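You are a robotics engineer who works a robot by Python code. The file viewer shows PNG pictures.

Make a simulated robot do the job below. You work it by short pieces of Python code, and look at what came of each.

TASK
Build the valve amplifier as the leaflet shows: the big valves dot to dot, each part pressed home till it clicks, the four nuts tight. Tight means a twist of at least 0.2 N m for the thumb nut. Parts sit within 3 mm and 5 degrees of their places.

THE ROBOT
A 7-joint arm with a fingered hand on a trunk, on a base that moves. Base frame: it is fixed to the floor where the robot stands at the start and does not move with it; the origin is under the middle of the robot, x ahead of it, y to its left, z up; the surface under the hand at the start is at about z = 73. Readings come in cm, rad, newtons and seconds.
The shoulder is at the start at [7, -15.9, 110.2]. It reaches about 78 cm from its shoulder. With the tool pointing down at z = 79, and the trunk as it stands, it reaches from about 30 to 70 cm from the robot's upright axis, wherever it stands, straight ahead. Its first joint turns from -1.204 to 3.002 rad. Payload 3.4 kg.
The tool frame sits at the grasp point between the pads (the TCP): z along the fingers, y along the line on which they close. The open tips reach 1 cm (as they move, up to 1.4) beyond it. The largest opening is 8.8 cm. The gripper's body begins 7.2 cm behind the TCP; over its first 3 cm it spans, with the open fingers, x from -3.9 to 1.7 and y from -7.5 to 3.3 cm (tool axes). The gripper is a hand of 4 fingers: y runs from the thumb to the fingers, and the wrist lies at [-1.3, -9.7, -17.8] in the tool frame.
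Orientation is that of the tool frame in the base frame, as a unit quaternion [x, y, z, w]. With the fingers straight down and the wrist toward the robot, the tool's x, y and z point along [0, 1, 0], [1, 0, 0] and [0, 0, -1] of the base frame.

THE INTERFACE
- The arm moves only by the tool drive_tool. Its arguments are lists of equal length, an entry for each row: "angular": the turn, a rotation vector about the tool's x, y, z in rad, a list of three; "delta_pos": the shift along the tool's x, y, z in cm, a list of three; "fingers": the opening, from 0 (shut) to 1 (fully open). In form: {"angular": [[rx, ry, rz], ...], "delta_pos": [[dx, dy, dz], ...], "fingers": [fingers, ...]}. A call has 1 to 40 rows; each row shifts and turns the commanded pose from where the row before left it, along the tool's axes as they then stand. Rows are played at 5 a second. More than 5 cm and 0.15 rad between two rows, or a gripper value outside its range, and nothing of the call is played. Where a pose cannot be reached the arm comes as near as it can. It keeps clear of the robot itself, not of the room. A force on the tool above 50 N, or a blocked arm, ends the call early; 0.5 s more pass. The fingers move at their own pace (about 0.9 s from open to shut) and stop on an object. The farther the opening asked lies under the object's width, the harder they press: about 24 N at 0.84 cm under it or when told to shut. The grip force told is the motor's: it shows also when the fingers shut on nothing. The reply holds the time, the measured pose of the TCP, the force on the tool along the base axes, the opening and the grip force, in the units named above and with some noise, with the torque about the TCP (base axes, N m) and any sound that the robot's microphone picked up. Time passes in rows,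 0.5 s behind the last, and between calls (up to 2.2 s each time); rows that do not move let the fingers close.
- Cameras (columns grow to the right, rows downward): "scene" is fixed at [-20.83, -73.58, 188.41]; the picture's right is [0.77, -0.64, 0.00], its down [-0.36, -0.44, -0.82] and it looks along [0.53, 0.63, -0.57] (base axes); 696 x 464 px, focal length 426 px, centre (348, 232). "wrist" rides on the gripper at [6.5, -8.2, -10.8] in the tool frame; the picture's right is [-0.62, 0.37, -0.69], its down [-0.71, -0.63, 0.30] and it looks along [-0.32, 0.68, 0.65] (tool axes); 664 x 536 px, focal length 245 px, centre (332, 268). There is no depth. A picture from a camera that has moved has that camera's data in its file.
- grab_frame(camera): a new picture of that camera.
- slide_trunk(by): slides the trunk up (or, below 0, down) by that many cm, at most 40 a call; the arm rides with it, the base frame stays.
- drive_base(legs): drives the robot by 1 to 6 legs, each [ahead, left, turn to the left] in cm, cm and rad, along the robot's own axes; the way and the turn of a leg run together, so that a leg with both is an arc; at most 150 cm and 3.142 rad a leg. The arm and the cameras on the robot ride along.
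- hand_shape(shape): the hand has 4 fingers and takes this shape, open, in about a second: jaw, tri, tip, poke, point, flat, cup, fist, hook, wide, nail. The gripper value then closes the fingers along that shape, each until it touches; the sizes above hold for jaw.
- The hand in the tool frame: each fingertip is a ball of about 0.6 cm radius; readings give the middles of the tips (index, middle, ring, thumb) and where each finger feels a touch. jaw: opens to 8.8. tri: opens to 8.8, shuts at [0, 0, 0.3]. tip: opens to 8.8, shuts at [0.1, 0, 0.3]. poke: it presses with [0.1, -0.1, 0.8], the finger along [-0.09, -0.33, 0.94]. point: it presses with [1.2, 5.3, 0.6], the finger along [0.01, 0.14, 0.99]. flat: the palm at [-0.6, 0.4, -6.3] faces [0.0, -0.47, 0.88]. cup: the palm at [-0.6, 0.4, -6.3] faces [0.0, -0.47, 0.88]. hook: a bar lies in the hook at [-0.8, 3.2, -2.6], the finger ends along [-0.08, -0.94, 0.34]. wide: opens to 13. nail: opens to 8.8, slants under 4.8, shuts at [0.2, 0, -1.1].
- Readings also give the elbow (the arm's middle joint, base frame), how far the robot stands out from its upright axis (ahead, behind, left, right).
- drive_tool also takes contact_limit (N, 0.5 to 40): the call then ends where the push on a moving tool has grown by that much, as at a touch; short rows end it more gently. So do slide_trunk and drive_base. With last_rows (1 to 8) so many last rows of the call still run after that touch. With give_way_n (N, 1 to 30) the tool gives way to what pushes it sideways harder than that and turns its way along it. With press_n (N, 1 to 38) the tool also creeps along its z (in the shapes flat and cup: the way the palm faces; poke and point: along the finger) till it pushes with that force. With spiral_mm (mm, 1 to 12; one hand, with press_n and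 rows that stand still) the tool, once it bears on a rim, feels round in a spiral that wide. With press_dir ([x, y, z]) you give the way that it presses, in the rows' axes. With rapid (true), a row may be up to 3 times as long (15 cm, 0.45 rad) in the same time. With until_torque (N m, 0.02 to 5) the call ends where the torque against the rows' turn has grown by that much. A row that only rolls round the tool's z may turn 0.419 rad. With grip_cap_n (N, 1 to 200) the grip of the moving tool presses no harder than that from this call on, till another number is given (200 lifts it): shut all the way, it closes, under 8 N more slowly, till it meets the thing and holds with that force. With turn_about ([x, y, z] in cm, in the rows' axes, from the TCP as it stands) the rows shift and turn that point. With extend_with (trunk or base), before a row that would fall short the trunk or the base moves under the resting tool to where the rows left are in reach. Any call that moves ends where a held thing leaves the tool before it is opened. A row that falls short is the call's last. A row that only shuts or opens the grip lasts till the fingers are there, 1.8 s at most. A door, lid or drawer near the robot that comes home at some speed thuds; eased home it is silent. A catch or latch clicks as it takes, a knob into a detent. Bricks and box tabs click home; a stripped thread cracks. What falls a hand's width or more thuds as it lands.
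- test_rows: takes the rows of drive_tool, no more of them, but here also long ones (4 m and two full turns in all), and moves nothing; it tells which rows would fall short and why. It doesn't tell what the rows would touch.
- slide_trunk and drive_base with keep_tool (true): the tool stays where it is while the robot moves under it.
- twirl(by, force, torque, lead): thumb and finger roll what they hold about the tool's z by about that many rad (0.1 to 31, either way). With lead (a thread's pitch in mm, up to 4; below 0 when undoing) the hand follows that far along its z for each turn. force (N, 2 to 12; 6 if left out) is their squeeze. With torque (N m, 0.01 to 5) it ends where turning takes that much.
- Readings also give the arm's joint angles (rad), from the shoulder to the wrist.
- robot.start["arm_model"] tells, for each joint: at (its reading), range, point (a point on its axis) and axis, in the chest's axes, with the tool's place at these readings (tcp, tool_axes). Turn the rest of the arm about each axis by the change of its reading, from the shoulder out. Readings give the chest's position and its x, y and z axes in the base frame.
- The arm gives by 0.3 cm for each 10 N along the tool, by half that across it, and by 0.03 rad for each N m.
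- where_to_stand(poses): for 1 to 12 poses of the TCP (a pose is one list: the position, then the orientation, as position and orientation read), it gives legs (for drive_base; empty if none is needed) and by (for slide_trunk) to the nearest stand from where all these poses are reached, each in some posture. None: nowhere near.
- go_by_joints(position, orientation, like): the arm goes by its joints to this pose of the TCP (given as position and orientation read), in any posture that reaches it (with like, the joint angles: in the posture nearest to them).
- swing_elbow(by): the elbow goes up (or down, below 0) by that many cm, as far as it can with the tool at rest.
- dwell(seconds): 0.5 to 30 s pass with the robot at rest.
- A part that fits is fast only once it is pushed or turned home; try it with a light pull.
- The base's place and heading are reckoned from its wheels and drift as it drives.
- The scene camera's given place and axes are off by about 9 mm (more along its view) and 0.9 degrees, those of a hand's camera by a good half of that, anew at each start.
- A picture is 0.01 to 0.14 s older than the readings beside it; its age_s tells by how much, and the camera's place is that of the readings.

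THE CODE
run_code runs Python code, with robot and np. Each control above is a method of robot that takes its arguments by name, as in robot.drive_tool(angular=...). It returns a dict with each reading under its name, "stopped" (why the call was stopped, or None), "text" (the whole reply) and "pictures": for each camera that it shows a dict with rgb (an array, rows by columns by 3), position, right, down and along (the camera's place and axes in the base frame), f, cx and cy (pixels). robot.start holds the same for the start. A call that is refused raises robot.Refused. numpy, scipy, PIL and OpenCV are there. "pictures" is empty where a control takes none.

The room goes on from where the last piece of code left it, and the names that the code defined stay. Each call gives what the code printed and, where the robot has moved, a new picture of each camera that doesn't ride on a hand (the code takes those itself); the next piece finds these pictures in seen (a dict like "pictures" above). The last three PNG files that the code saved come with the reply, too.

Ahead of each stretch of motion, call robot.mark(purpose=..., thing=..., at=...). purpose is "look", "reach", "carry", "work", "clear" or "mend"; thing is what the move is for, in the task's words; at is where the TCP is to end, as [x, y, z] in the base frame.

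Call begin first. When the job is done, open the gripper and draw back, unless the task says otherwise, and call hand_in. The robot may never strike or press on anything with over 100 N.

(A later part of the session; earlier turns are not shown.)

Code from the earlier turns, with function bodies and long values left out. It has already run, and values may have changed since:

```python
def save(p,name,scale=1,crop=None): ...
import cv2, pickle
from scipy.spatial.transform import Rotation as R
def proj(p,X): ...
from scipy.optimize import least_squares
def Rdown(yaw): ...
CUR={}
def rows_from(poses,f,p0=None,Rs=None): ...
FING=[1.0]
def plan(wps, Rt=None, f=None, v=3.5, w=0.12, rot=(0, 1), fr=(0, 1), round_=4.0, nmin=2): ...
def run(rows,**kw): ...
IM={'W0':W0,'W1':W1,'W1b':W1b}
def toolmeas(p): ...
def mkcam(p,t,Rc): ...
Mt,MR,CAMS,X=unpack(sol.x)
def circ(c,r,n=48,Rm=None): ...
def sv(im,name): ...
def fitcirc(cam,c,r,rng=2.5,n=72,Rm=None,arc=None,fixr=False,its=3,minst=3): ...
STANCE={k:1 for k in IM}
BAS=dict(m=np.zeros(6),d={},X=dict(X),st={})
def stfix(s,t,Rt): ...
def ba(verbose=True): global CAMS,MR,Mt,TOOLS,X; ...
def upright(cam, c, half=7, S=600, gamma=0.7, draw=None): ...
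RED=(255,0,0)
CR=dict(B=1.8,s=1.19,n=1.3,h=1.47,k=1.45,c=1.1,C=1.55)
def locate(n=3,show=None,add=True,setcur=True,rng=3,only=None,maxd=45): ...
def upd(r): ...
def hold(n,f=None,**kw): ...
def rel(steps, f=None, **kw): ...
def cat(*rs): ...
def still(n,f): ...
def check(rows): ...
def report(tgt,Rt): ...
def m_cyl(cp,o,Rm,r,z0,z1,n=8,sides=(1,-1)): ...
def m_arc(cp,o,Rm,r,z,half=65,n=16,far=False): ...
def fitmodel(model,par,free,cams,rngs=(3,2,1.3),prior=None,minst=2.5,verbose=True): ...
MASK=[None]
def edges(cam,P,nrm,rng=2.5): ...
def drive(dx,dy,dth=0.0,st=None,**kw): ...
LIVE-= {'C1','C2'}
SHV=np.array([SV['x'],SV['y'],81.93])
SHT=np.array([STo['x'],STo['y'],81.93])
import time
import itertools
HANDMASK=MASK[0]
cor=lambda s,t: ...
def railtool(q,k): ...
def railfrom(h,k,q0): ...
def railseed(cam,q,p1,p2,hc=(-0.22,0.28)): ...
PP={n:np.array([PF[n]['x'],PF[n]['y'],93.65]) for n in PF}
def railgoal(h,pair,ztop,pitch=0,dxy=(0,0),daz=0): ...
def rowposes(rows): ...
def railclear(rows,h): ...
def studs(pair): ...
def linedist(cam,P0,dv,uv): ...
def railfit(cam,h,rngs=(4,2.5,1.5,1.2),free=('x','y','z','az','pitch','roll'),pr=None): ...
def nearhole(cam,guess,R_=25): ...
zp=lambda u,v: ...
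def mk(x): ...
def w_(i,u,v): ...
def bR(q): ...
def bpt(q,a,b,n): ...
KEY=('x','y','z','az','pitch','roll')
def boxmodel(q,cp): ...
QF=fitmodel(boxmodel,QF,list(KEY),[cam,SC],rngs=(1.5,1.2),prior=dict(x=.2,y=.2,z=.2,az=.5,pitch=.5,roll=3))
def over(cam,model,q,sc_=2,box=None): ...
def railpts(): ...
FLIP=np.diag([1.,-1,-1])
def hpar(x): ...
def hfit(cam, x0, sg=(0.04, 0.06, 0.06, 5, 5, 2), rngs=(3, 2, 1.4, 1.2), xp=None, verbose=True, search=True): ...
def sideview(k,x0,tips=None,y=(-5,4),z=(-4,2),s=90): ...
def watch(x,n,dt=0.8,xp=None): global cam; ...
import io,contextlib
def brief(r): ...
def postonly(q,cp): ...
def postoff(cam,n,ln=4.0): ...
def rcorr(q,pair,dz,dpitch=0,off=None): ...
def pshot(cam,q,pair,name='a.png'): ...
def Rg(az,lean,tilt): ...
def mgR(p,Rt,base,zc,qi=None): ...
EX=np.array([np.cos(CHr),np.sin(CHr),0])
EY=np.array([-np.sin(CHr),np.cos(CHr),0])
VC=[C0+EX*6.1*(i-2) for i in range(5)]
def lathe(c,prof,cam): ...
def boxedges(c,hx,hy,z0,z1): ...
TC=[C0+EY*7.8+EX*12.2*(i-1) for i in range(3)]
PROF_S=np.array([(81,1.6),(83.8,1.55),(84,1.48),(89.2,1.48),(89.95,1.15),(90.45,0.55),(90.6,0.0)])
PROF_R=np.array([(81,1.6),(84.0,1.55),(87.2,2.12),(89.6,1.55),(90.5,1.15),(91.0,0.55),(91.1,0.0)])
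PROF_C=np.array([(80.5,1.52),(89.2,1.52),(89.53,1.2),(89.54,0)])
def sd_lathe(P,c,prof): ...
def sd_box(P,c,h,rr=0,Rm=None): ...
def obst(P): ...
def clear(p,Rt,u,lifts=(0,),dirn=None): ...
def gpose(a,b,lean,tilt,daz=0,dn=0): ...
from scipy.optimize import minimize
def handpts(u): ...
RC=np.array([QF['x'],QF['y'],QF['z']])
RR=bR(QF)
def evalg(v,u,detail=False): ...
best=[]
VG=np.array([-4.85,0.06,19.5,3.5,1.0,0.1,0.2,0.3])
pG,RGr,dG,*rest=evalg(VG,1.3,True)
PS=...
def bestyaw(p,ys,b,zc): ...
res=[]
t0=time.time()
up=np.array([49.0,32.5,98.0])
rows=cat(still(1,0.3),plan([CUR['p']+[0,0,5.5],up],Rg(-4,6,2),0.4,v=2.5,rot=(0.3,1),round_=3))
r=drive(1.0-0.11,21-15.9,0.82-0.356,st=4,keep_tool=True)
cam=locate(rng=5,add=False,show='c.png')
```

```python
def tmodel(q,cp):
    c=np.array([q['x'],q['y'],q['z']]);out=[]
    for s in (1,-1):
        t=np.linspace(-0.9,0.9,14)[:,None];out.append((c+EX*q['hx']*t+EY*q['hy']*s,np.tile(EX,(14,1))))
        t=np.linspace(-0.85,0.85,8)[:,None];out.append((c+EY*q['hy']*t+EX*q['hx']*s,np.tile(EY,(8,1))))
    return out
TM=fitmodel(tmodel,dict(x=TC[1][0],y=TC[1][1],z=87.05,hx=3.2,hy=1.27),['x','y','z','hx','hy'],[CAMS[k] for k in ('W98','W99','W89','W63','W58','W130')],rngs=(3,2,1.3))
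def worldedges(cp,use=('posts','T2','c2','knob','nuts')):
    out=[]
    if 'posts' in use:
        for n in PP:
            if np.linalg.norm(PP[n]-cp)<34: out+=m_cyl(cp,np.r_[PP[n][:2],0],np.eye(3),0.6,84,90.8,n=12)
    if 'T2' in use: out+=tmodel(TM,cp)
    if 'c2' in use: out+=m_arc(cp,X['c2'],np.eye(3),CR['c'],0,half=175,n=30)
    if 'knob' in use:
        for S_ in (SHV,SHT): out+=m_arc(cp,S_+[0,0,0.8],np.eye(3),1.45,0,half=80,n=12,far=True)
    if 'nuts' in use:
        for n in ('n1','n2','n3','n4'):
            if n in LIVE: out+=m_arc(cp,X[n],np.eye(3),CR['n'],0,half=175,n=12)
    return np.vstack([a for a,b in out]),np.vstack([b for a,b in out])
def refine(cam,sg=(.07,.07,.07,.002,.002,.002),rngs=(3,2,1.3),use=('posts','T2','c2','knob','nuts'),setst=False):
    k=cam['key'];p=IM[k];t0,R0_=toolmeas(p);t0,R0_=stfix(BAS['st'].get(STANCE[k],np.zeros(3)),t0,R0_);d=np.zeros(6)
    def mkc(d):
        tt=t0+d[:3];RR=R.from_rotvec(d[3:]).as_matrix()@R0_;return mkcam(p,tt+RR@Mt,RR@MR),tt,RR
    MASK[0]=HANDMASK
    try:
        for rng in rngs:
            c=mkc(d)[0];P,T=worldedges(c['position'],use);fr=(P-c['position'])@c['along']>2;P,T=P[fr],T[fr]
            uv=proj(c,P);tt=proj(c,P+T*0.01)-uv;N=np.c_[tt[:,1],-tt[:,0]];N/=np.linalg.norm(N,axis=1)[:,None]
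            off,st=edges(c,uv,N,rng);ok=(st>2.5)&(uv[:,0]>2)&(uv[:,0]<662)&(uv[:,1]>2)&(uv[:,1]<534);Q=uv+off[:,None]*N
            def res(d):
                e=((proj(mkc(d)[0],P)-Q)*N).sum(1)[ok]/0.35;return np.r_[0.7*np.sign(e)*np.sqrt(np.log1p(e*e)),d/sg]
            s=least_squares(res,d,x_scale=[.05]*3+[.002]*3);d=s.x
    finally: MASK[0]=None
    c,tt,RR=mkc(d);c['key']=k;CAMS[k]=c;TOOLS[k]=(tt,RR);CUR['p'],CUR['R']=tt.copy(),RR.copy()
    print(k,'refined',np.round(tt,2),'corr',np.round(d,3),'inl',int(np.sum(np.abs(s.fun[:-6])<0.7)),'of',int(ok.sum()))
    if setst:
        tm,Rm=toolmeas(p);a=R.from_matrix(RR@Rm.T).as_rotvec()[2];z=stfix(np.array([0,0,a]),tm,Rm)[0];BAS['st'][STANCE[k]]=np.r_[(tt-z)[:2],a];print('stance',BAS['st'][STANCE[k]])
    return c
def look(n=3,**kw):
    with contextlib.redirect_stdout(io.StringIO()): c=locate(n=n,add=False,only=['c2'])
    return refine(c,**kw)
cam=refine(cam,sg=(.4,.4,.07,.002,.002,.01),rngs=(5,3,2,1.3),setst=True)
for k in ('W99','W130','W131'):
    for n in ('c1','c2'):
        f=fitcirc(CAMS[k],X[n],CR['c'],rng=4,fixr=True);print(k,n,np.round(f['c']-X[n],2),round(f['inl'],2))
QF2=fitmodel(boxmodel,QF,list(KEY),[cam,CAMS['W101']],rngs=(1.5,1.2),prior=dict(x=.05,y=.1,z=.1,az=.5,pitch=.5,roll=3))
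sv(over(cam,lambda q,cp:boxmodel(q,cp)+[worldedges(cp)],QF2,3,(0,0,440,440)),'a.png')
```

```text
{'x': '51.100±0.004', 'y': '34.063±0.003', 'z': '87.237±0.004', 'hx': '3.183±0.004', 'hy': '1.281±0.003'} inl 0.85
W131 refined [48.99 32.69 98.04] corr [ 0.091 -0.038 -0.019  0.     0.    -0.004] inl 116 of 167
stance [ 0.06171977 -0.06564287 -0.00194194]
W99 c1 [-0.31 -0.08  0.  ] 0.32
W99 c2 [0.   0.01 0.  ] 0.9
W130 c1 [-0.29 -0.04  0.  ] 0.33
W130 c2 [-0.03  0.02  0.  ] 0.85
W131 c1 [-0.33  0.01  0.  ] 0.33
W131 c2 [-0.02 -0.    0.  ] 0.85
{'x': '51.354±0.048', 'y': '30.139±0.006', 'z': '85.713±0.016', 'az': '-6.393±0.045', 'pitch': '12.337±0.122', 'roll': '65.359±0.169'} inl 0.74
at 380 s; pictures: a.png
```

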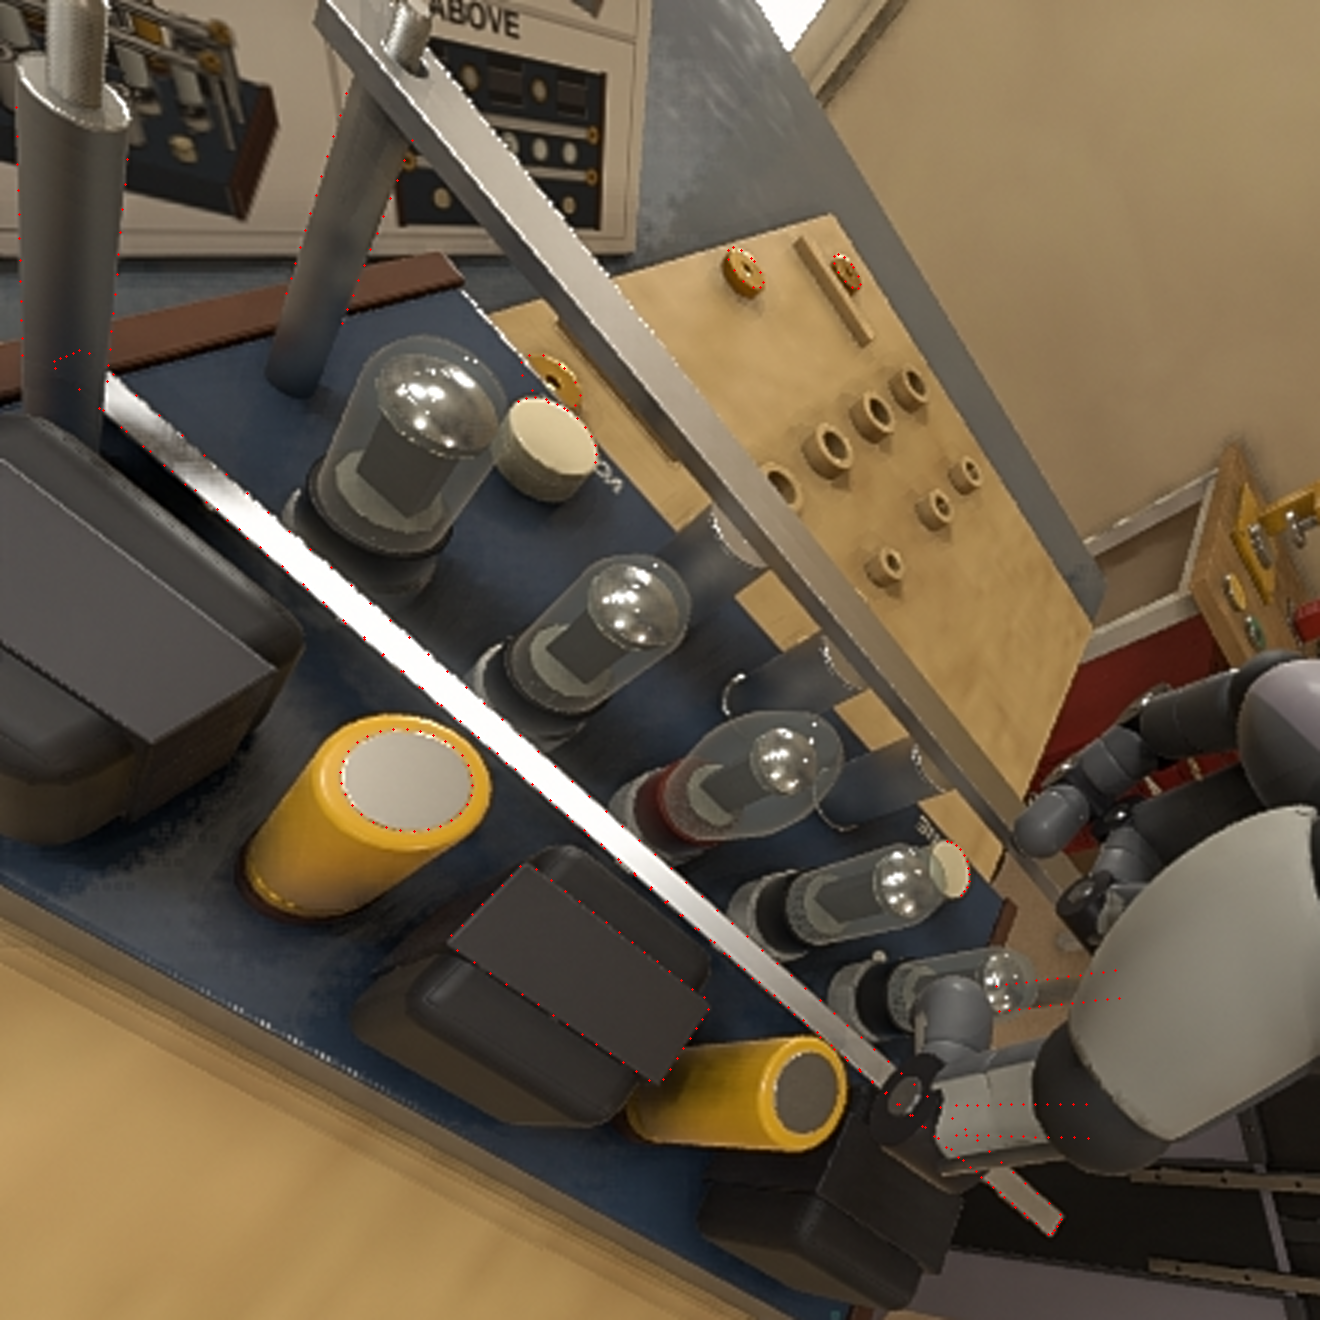

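```python
ims=[upright(CAMS[k],X['c1']-[0,0,1.5],half=3.2,S=460,draw=[(circ(X['c1'],CR['c'],30),RED)])[0] for k in ('W99','W101','W131')]
sv(np.hstack(ims),'a.png')
TC=[np.array([TM['x'],TM['y'],0])+EX*12.2*(i-1) for i in range(3)];C1=X['c1'].copy()
def obst(P):
    D={}
    for i in range(5): D['v%d'%(i+1)]=sd_lathe(P,VC[i],PROF_R if i==2 else PROF_S)
    D['c1']=sd_lathe(P,C1,PROF_C);D['c2']=sd_lathe(P,X['c2'],PROF_C)
    for i in range(3):
        D['T%d'%(i+1)]=sd_box(P,TC[i]+[0,0,83.87],(3.2,1.29,3.38));D['B%d'%(i+1)]=sd_box(P,TC[i]+[0,0,83.87],(2.95,2.7,3.05),0.4)
    for n in PP: D[n]=sd_lathe(P,PP[n],np.array([(80.5,.6),(91.7,.6),(91.71,.3),(93.65,.3),(93.66,0)]))
    D['railF']=sd_box(P,np.r_[(PP['NF']+PP['FF'])[:2]/2,92.06],(18.4,.8,.4));D['top']=P[:,2]-80.5+np.where((P[:,1]>38.3)|(P[:,0]<30.5),6.2,0)
    return D
QF={k:(QF[k]+QF2[k])/2 for k in KEY};RC=np.array([QF['x'],QF['y'],QF['z']]);RR=bR(QF)
for v0 in (VG,[-4.7,0.1,14,8,0,0.1,0.2,0.3]):
    s=minimize(evalg,v0,args=(1.3,),method='Nelder-Mead',options=dict(maxfev=1200,initial_simplex=np.vstack([v0,np.array(v0)+np.diag([.3,.1,5,5,5,.1,.15,.15])])))
    print(round(s.fun,2),np.round(s.x,2),evalg(s.x,1.3,True)[3:])
```

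```text
-0.04 [-4.48 -0.   16.57 -2.72  9.27  0.06  0.27  0.44] ({'v2': 0.32, 'v3': 0.46, 'c1': 0.24, 'T2': 0.22, 'B2': 0.57}, np.float64(0.08), array([[-4.6 ,  0.38, -0.63],
       [-3.64, -0.38,  0.63],
       [-5.1 , -0.38,  0.88]]))
-0.03 [-4.71  0.03 19.04  0.63  4.48  0.1   0.22  0.31] ({'v2': 0.26, 'v3': 0.81, 'c1': 0.21, 'T2': 0.21, 'B2': 0.64}, np.float64(0.08), array([[-4.76,  0.38, -0.62],
       [-3.93, -0.38,  0.73],
       [-5.39, -0.28,  0.9 ]]))
at 380 s; pictures: a.png
```

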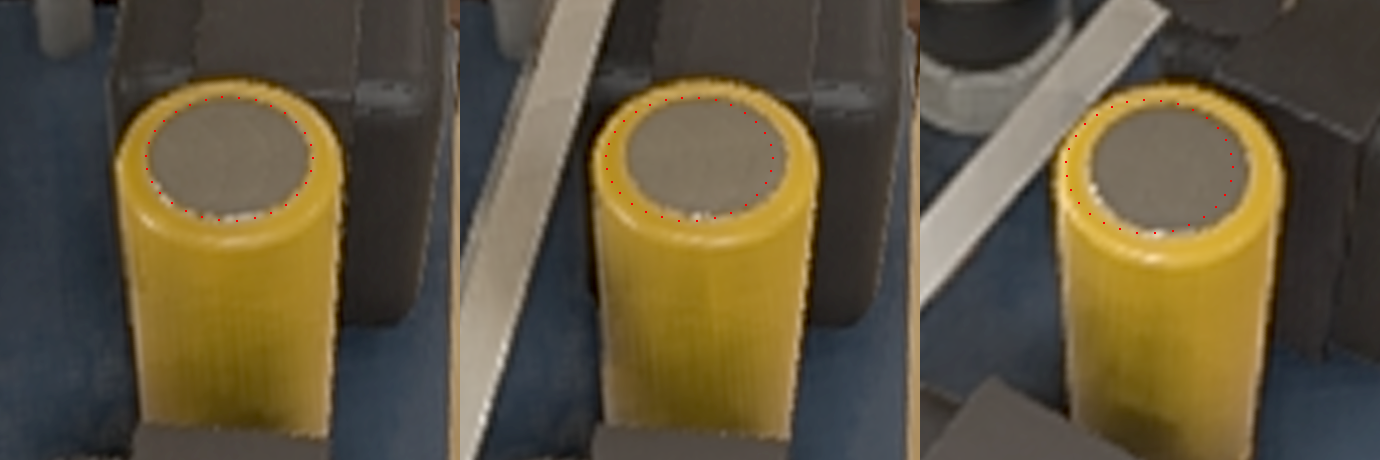

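```python
LIVE.discard('c1');C1=X['c1']+[0,0.26,0]
v0=np.array([-4.7,0.03,18,1,4,0.1,0.22,0.31])
s=minimize(evalg,v0,args=(1.3,),method='Nelder-Mead',options=dict(maxfev=1200,initial_simplex=np.vstack([v0,v0+np.diag([.3,.1,5,5,5,.1,.15,.15])])))
print(np.round(s.x,2),evalg(s.x,1.3,True)[3:])
VG=np.array([-4.75,0.05,18,2,3,0.1,0.22,0.3]);pG,RGr,dG,*rest=evalg(VG,1.3,True);print(pG,rest)
robot.mark(purpose='mend',thing='rail',at=pG.tolist())
p0,R0c=CUR['p'].copy(),CUR['R'].copy()
r=upd(robot.hand_shape(shape='tri'));FING[0]=1.0;CUR['p'],CUR['R']=p0,R0c
hov=pG+dG*3.5
rows=plan([pG+dG*7.5,hov],RGr,0.15,v=1.2,rot=(0,0.6),fr=(0,0.3),round_=1.5,nmin=9)
for (p,Rm),f in zip(rowposes(rows),rows['fingers']): print(np.round(p,1),round(f,2),clear(p,Rm,0.75+4.2*f)[:2])
check(rows)
```

```text
[-4.59  0.02 17.16 -1.09  8.48  0.08  0.22  0.3 ] ({'v2': 0.33, 'v3': 0.6, 'c1': 0.27, 'T2': 0.26, 'B2': 0.65}, np.float64(0.08), array([[-4.7 ,  0.38, -0.63],
       [-3.76, -0.36,  0.67],
       [-5.22, -0.34,  0.91]]))
[46.88883468 30.57587603 87.01170523] [{'v2': 0.23, 'v3': 0.98, 'c1': 0.28, 'T2': 0.22, 'B2': 0.66}, np.float64(0.09), array([[-4.79,  0.39, -0.62],
       [-3.99, -0.34,  0.76],
       [-5.46, -0.24,  0.89]])]
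[49.  32.7 97.9] 0.93 (6.14, 'railF')
[48.9 32.7 97.3] 0.73 (6.08, 'v3')
[48.8 32.7 96.3] 0.39 (5.9, 'v3')
[48.6 32.7 95.2] 0.15 (5.28, 'c1')
[48.4 32.6 94.1] 0.15 (4.17, 'c1')
[48.2 32.4 93. ] 0.15 (3.1, 'c1')
[48.  32.  91.9] 0.15 (2.09, 'c1')
[47.8 31.8 91. ] 0.15 (1.34, 'c1')
[47.6 31.6 90.5] 0.15 (0.92, 'c1')
[47.6 31.6 90.3] 0.15 (0.79, 'c1')
at 381 s; pictures: scene
```

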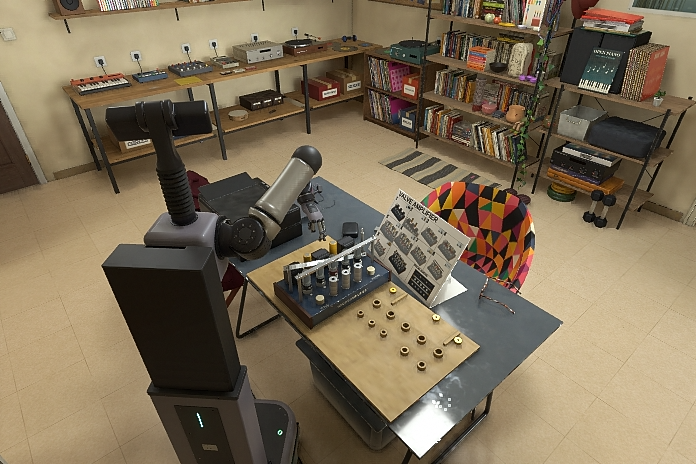

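```python
r=run(rows);print(r['fingertips'])
cam=look();report(hov,RGr)
def handdraw(u):
    t,Rt=CUR['p'],CUR['R'];return t+handpts(u)[:,:3]@Rt.T
sv(over(cam,lambda q,cp:boxmodel(q,cp)+[worldedges(cp)]+[(handdraw(1.3),0)],QF,3,(100,140,500,480)),'a.png')
```

```text
stopped: None 383.3 [47.5, 31.68, 90.33] F [-0.3, -0.4, -0.3] T [0.0, 0.0, -0.03] w 1.27 g 0.1 []
[[0.7, 1.23, 0.27], [-0.66, 1.18, 0.29], [-2.11, -0.66, -4.57], [0.01, -1.27, 0.32]]
W132 refined [47.67 31.62 90.33] corr [ 0.027 -0.026  0.005  0.001  0.002 -0.   ] inl 84 of 108
   err [0.06 0.06 0.03] rot err [0.004 0.001 0.002]
at 383 s; pictures: scene, a.png
```

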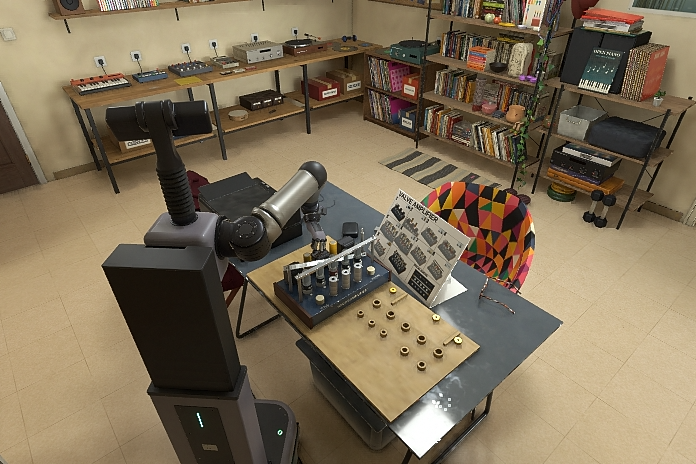

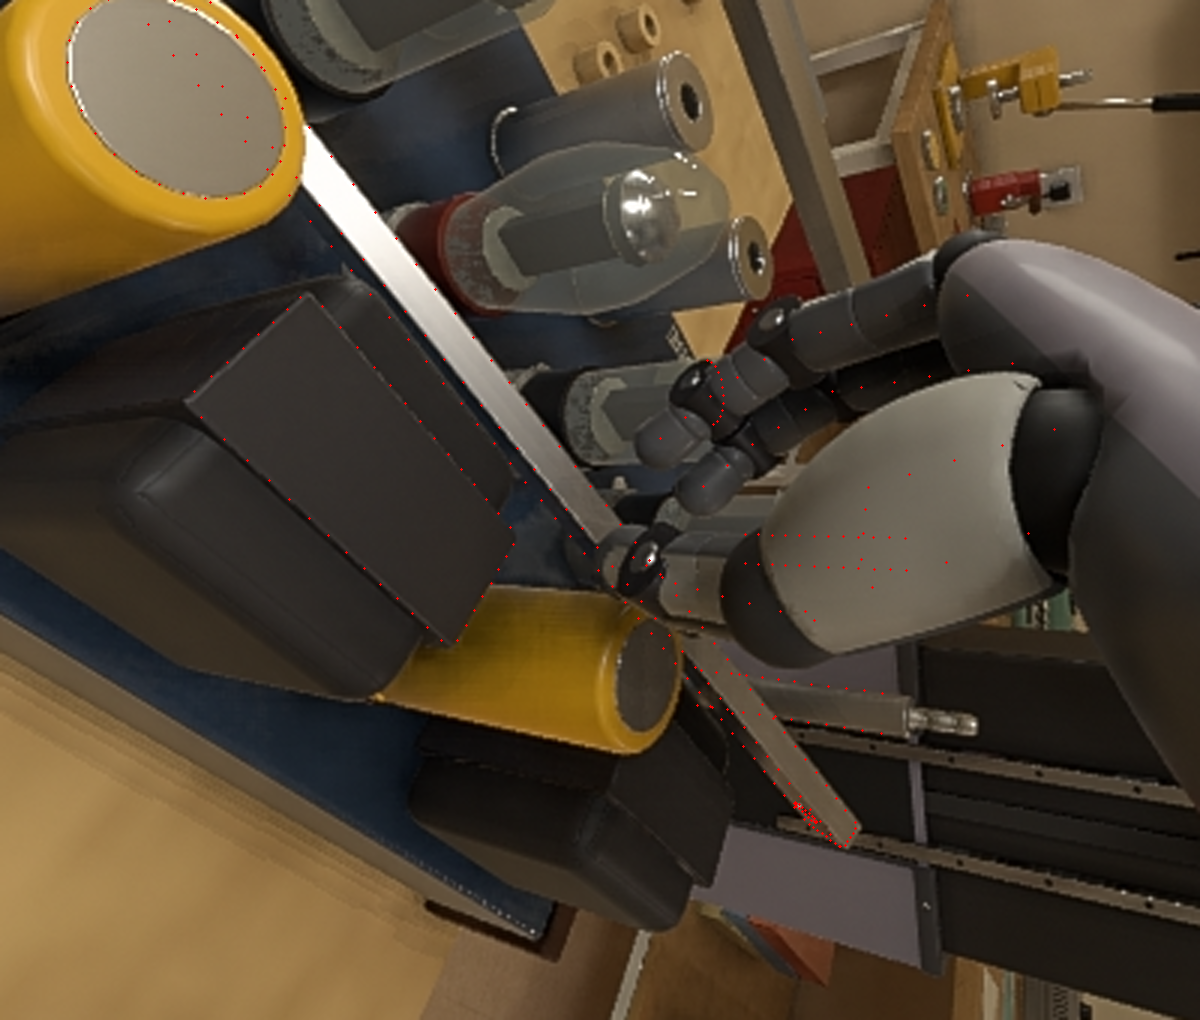

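```python
MASK[0]=HANDMASK
QF=fitmodel(boxmodel,QF,list(KEY),[cam,CAMS['W131'],CAMS['W101']],rngs=(1.5,1.2),prior=dict(x=.05,y=.1,z=.1,az=.5,pitch=.5,roll=3));MASK[0]=None
RC=np.array([QF['x'],QF['y'],QF['z']]);RR=bR(QF)
VG[0]=-4.75+(51.40-QF['x'])
pG,RGr,dG,*rest=evalg(VG,1.24,True);print(pG,rest)
rows=rows_from([(pG+dG*l,RGr) for l in (3.0,2.5,2.0,1.6,1.2,0.9,0.6,0.3,0.0)],[0.15]*9)
r=run(rows,contact_limit=5);print(r['fingertips'])
cam=look();report(pG,RGr)
sv(over(cam,lambda q,cp:boxmodel(q,cp),QF,3,(100,140,500,480)),'a.png')
```

```text
{'x': '51.461±0.031', 'y': '30.124±0.005', 'z': '85.675±0.009', 'az': '-6.545±0.032', 'pitch': '12.801±0.065', 'roll': '65.551±0.193'} inl 0.54
[46.88886046 30.59024919 87.06330552] [{'v2': 0.29, 'c1': 0.3, 'T2': 0.27, 'B2': 0.68}, np.float64(0.03), array([[-4.85,  0.39, -0.62],
       [-4.05, -0.34,  0.76],
       [-5.52, -0.25,  0.89]])]
stopped: None 385.6 [46.8, 30.66, 86.96] F [0.0, 0.4, 0.2] T [-0.03, 0.01, 0.01] w 1.22 g 0.1 ['touch: [-, [-1.02, 3.66, -1.59], -, -]']
[[0.7, 1.23, 0.27], [-0.66, 1.18, 0.29], [-2.11, -0.66, -4.57], [0.01, -1.27, 0.32]]
W133 refined [46.92 30.58 87.12] corr [-0.015 -0.018  0.08  -0.001 -0.001  0.002] inl 67 of 99
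   err [ 0.03 -0.01  0.06] rot err [-0.006 -0.006  0.003]
at 386 s; pictures: scene, a.png
```

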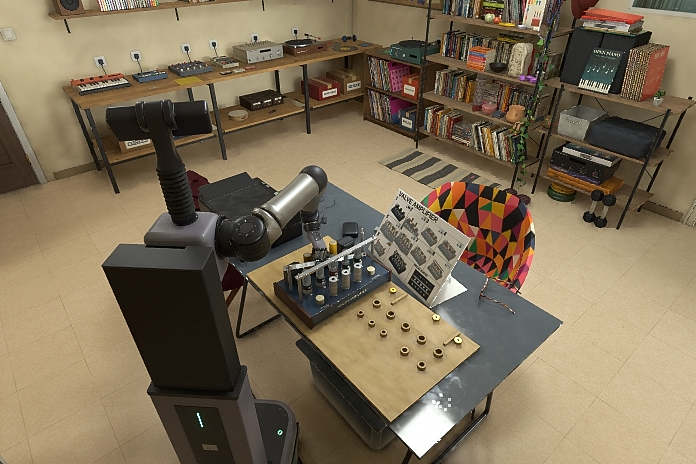

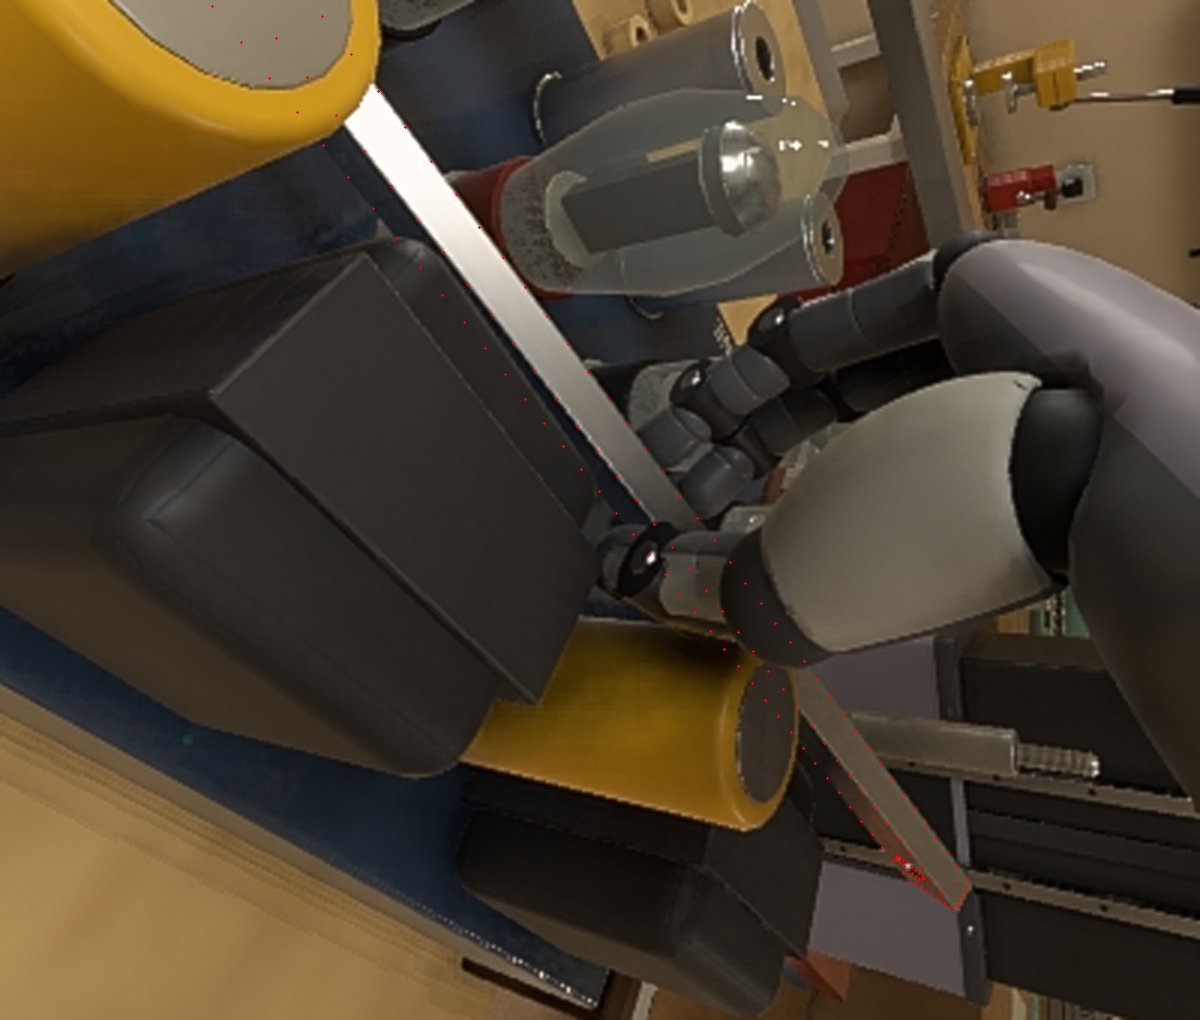

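```python
r=hold(1,0.0,grip_cap_n=15);print(r['fingertips'])
cam=look()
def boxfit(cam,q,free=KEY,pr=None,rngs=(4,2.5,1.5,1.2)):
    MASK[0]=HANDMASK;l=bR(q).T@(cam['position']-np.array([q['x'],q['y'],q['z']]))
    def model(q,cp):
        Rm=bR(q);o=np.array([q['x'],q['y'],q['z']]);out=[];xs=np.linspace(-18.2,18.2,80)
        for b in (0.79,-0.79):
            for n in (0.385,-0.385):
                if l[1]*np.sign(b)>0.8 or l[2]*np.sign(n)>0.4: out.append((o+np.c_[xs,np.full(80,b),np.full(80,n)]@Rm.T,np.tile(Rm[:,0],(80,1))))
        for s in (1,-1):
            if abs(l[2])>3:
                a=np.linspace(0,2*np.pi,20,endpoint=False)
                out.append((o+np.c_[s*17.175+0.385*np.cos(a),0.385*np.sin(a),0*a+0.385*np.sign(l[2])]@Rm.T,np.c_[-np.sin(a),np.cos(a),0*a]@Rm.T))
                out.append((o+np.c_[np.full(8,s*18.35),np.linspace(-.65,.65,8),np.full(8,0.385*np.sign(l[2]))]@Rm.T,np.tile(Rm[:,1],(8,1))))
            if abs(l[1])>2: out.append((o+np.c_[np.full(5,s*18.35),np.full(5,0.79*np.sign(l[1])),np.linspace(-.28,.28,5)]@Rm.T,np.tile(Rm[:,2],(5,1))))
        return out
    try: return fitmodel(model,q,list(free),[cam],rngs=rngs,prior=pr or dict(x=.05,y=.2,z=.2,az=2,pitch=2,roll=10))
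    finally: MASK[0]=None
sv(over(cam,boxmodel,QF,3,(100,140,500,480)),'a.png')
```

```text
stopped: None 386.7 [46.84, 30.73, 86.96] F [-0.3, -0.5, 0.5] T [0.01, -0.02, 0.05] w 0.57 g 14.9 ['mean force: [-0.08, 0.07, 0.25]', 'touch: [[0.68, 0.57, 0.35], [-0.82, 0.46, 0.34], -, [0.02, -0.37, 0.21]]']
[[0.77, 0.79, 0.23], [-0.86, 0.78, 0.28], [-2.11, -0.65, -4.82], [-0.03, -0.7, 0.2]]
W134 refined [46.88 30.55 87.06] corr [-0.072 -0.041  0.11   0.    -0.001  0.001] inl 66 of 99
at 387 s; pictures: scene, a.png
```

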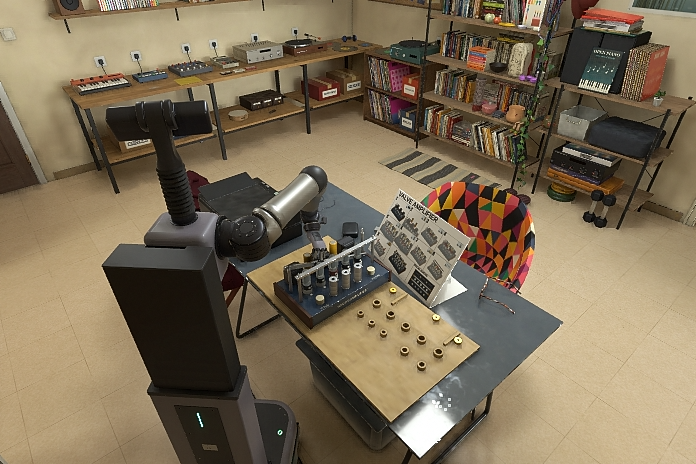

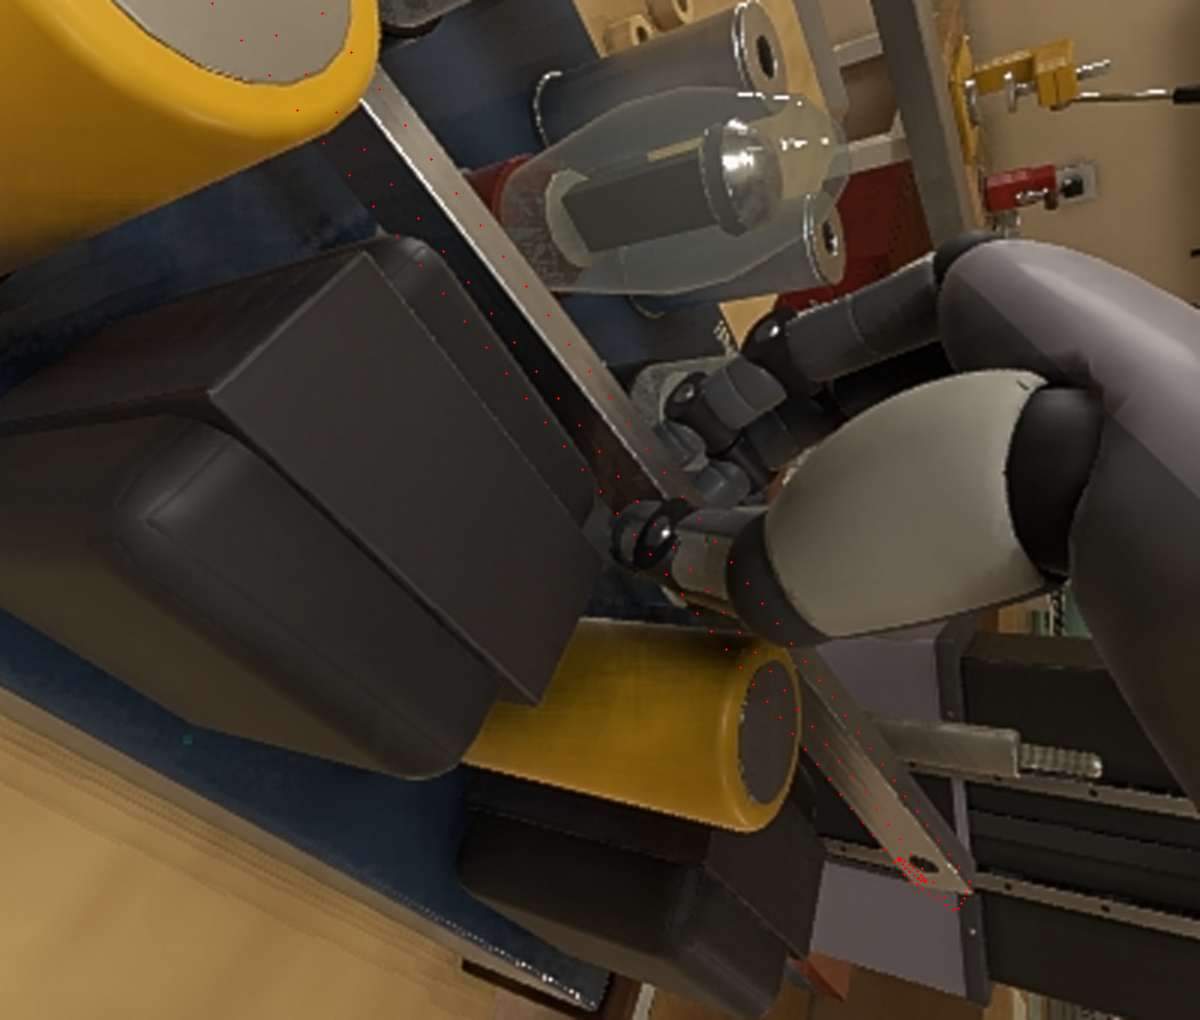

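```python
def boxtool(q,k):
    t,Rt=TOOLS[k];return Rt.T@(np.array([q['x'],q['y'],q['z']])-t),Rt.T@bR(q)
def boxfrom(h,k):
    t,Rt=TOOLS[k];o=t+Rt@h[0];e=R.from_matrix(Rt@h[1]).as_euler('ZYX',degrees=True);return dict(zip(KEY,np.r_[o,e]))
def boxinfo(q,k):
    h=boxtool(q,k);tips=np.array(CUR['r']['fingertips'])[[0,1,3]];print('   tips on rail (a,b,n)',np.round((tips-h[0])@h[1],2).tolist(),'ends',np.round(bpt(q,-18.4,0,0),1),np.round(bpt(q,18.4,0,0),1),'axis in tool',np.round(h[1][:,0],3));return h
qb=boxfit(cam,dict(QF,roll=90,y=QF['y']-0.1,z=QF['z']+0.05));HB=boxinfo(qb,cam['key'])
sv(over(cam,boxmodel,qb,3,(100,140,500,480)),'b.png')
r=rel([(0,0.03,0.3),(0,0.03,0.5),(0,0.02,0.6),(0,0,0.6),(0,0,0.5)]);print(r['fingertips'])
cam=look()
save(cam,'a.png',2)
```

```text
{'x': '51.502±0.106', 'y': '30.057±0.039', 'z': '85.736±0.043', 'az': '-6.180±0.171', 'pitch': '13.123±0.180', 'roll': '87.145±0.439'} inl 0.36
   tips on rail (a,b,n) [[-4.04, -0.05, 0.77], [-5.66, 0.02, 0.84], [-4.9, 0.04, -0.68]] ends [33.7 32.  89.9] [69.3 28.1 81.6] axis in tool [ 0.996  0.05  -0.077]
stopped: None 388.2 [46.83, 30.58, 89.6] F [-0.1, 0.2, -1.1] T [0.03, 0.03, -0.03] w 0.56 g 15.0 ['touch: [[0.81, 0.52, 0.33], [-0.68, 0.43, 0.26], -, [-0.01, -0.37, 0.17]]']
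[[0.78, 0.78, 0.31], [-0.86, 0.78, 0.28], [-2.1, -0.42, -5.5], [-0.03, -0.7, 0.2]]
W135 refined [46.88 30.59 89.57] corr [-0.079  0.033  0.032  0.004  0.001  0.001] inl 70 of 98
at 388 s; pictures: scene, b.png, a.png
```

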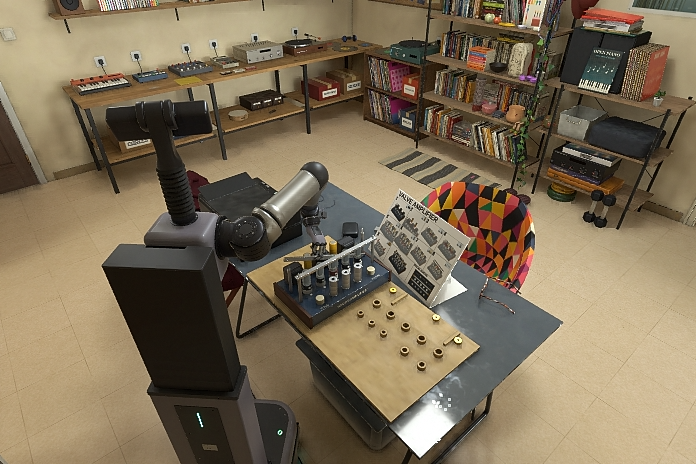

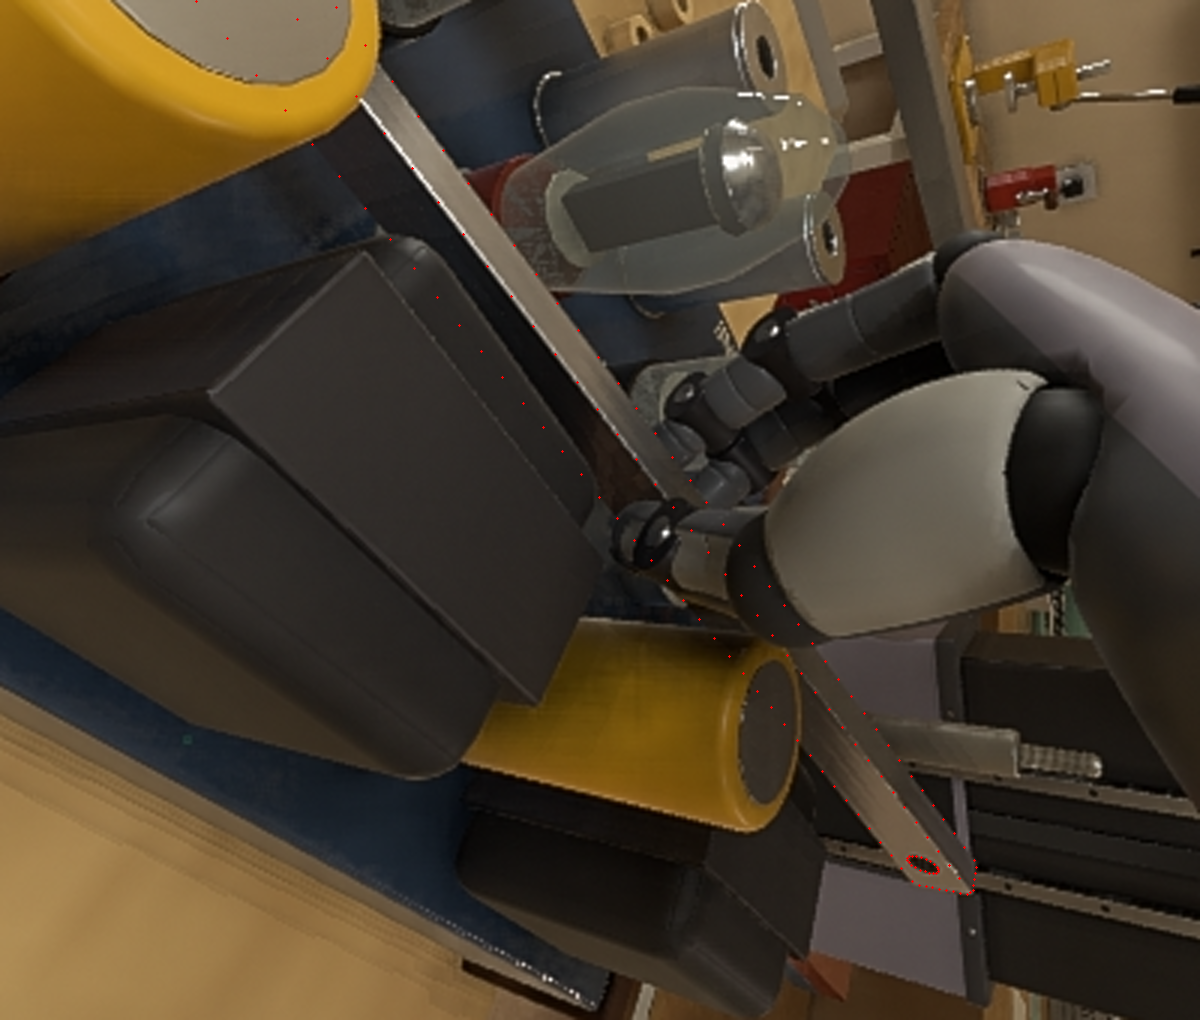

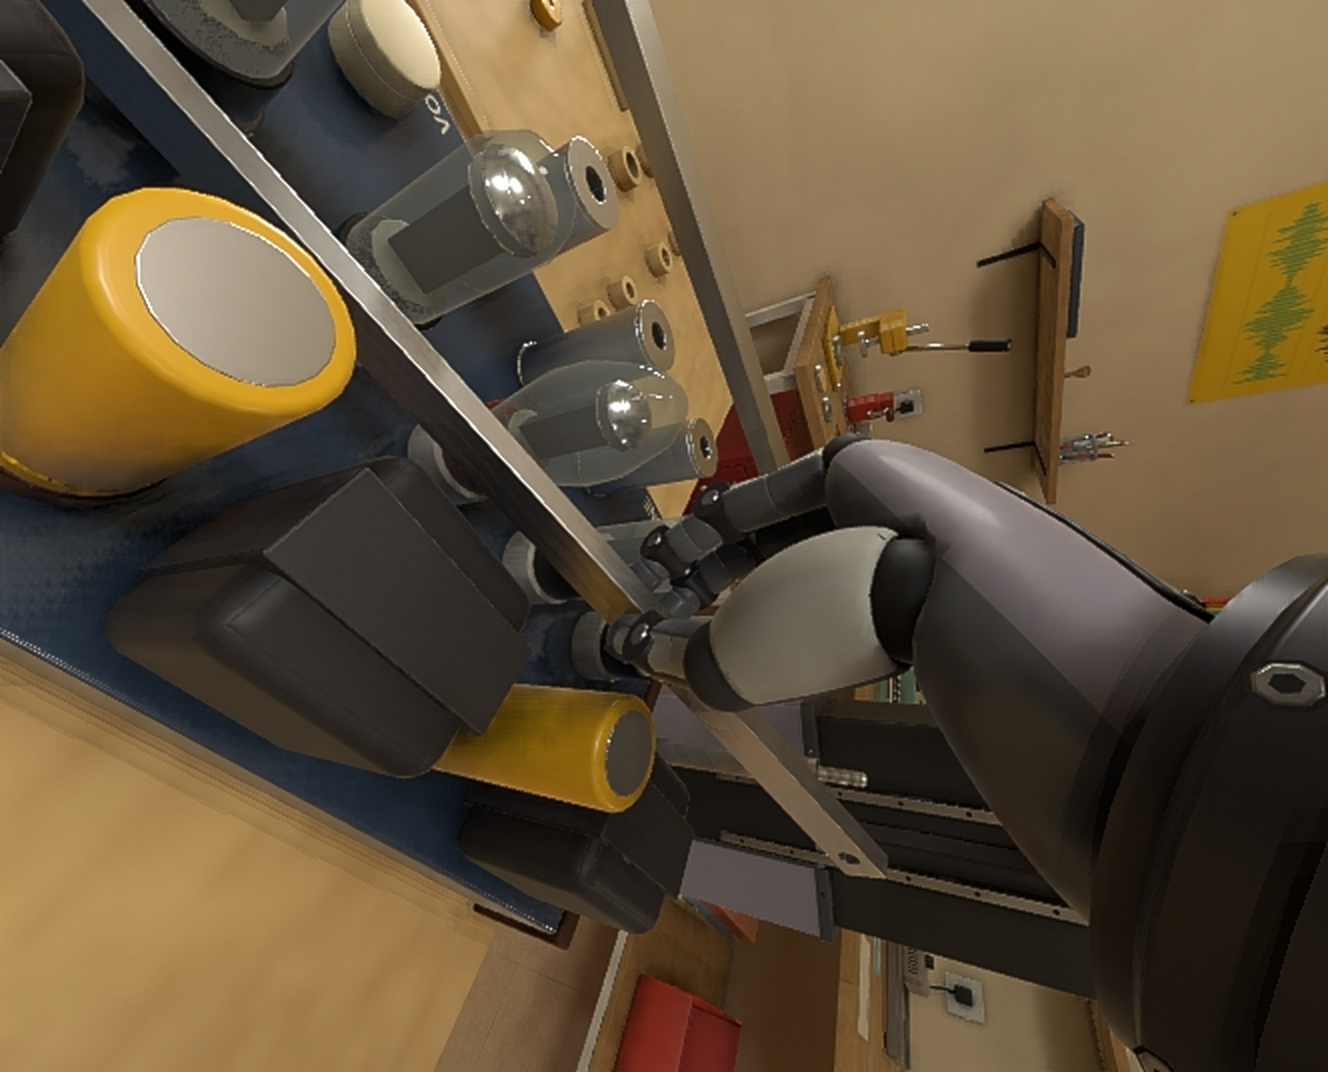

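```python
def boxpts():
    P=[];T=[];xs=np.r_[np.linspace(-18.2,-9.5,20),np.linspace(-3,18,60)]
    for b,n in ((.79,.385),(.79,-.385),(-.79,-.385)):
        P.append(np.c_[xs,0*xs+b,0*xs+n]);T.append(np.tile([1.,0,0],(len(xs),1)))
    a=np.linspace(0,2*np.pi,20,endpoint=False);P.append(np.c_[-17.175+.385*np.cos(a),.385*np.sin(a),0*a-.385]);T.append(np.c_[-np.sin(a),np.cos(a),0*a])
    ys=np.linspace(-.65,.65,12);P.append(np.c_[0*ys-18.35,ys,0*ys-.385]);T.append(np.tile([0,1.,0],(12,1)))
    return np.vstack(P),np.vstack(T)
BP,BT=boxpts()
def bpar(x):
    Rm=FLIP@R.from_euler('ZYX',[x[3],x[4],x[5]],degrees=True).as_matrix();return np.array(x[:3])+Rm@[4.87,0,0],Rm
def bfit(cam,x0,dy=(-4,4),dp=(-3,14),sg=(.05,.05,.08,8,8,3)):
    t,Rt=TOOLS[cam['key']];x=np.array(x0,float);xp=x.copy();MASK[0]=HANDMASK
    def W(x):
        o,Rm=bpar(x);return t+(o+BP@Rm.T)@Rt.T,BT@(Rt@Rm).T
    def normals(x):
        P,T=W(x);uv=proj(cam,P);tt=proj(cam,P+T*0.01)-uv;N=np.c_[tt[:,1],-tt[:,0]];return uv,N/np.linalg.norm(N,axis=1)[:,None]
    g=cv2.GaussianBlur(np.asarray(cam['rgb']).astype(np.float32),(0,0),0.8);gx=cv2.Sobel(g,cv2.CV_32F,1,0)/8;gy=cv2.Sobel(g,cv2.CV_32F,0,1)/8
    hm=np.zeros((536,664),np.uint8);cv2.fillPoly(hm,[HANDMASK.astype(np.int32)],1);best=(-1,x)
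    for a in np.arange(dy[0],dy[1]+.1,0.3):
        for b in np.arange(dp[0],dp[1]+.1,0.3):
            y=x+[0,0,0,a,b,0];uv,N=normals(y);i=np.round(uv-0.5).astype(int);ok=(i[:,0]>0)&(i[:,0]<663)&(i[:,1]>0)&(i[:,1]<535);w=np.ones(len(i));w[-32:]=3;i=i[ok];N=N[ok]
            v=(np.minimum(np.abs(gx[i[:,1],i[:,0]]*N[:,:1]+gy[i[:,1],i[:,0]]*N[:,1:]).max(1),6)*(1-hm[i[:,1],i[:,0]])*w[ok]).sum()
            if v>best[0]: best=(v,y)
    x=best[1]
    for rng in (2.5,1.6,1.2):
        uv,N=normals(x);off,st=edges(cam,uv,N,rng);ok=(st>2)&(uv[:,0]>2)&(uv[:,0]<662)&(uv[:,1]>2)&(uv[:,1]<534);Q=uv+off[:,None]*N
        def res(x):
            e=((proj(cam,W(x)[0])-Q)*N).sum(1)[ok]/0.3;return np.r_[0.5*np.sign(e)*np.sqrt(np.log1p(e*e)),(x-xp)/sg]
        s=least_squares(res,x,x_scale=[.05,.05,.05,.2,.2,1]);x=s.x
    MASK[0]=None;q=boxfrom(bpar(x),cam['key'])
    print(cam['key'],'in hand',np.round(x,2),'inl %.2f'%(np.sum(np.abs(s.fun[:-6])<0.58)/len(BP)),'world az %.1f pitch %.1f roll %.1f'%(q['az'],q['pitch'],q['roll']),'ends',np.round(bpt(q,-18.4,0,0),1),np.round(bpt(q,18.4,0,0),1))
    return x,q
e=R.from_matrix(FLIP@HB[1]).as_euler('ZYX',degrees=True);XB=np.r_[HB[0]-HB[1]@[4.87,0,0],e];print(np.round(XB,2))
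xb,qb=bfit(cam,XB)
sv(over(cam,boxmodel,qb,2,(0,0,560,500)),'a.png')
```

```text
[-0.03 -0.02  0.24 -2.85 -4.4  90.22]
W135 in hand [-0.02 -0.06  0.21 -2.27  1.73 89.69] inl 0.62 world az -5.9 pitch 19.4 roll 86.8 ends [34.1 31.9 93.9] [68.6 28.4 81.6]
at 388 s; pictures: a.png
```

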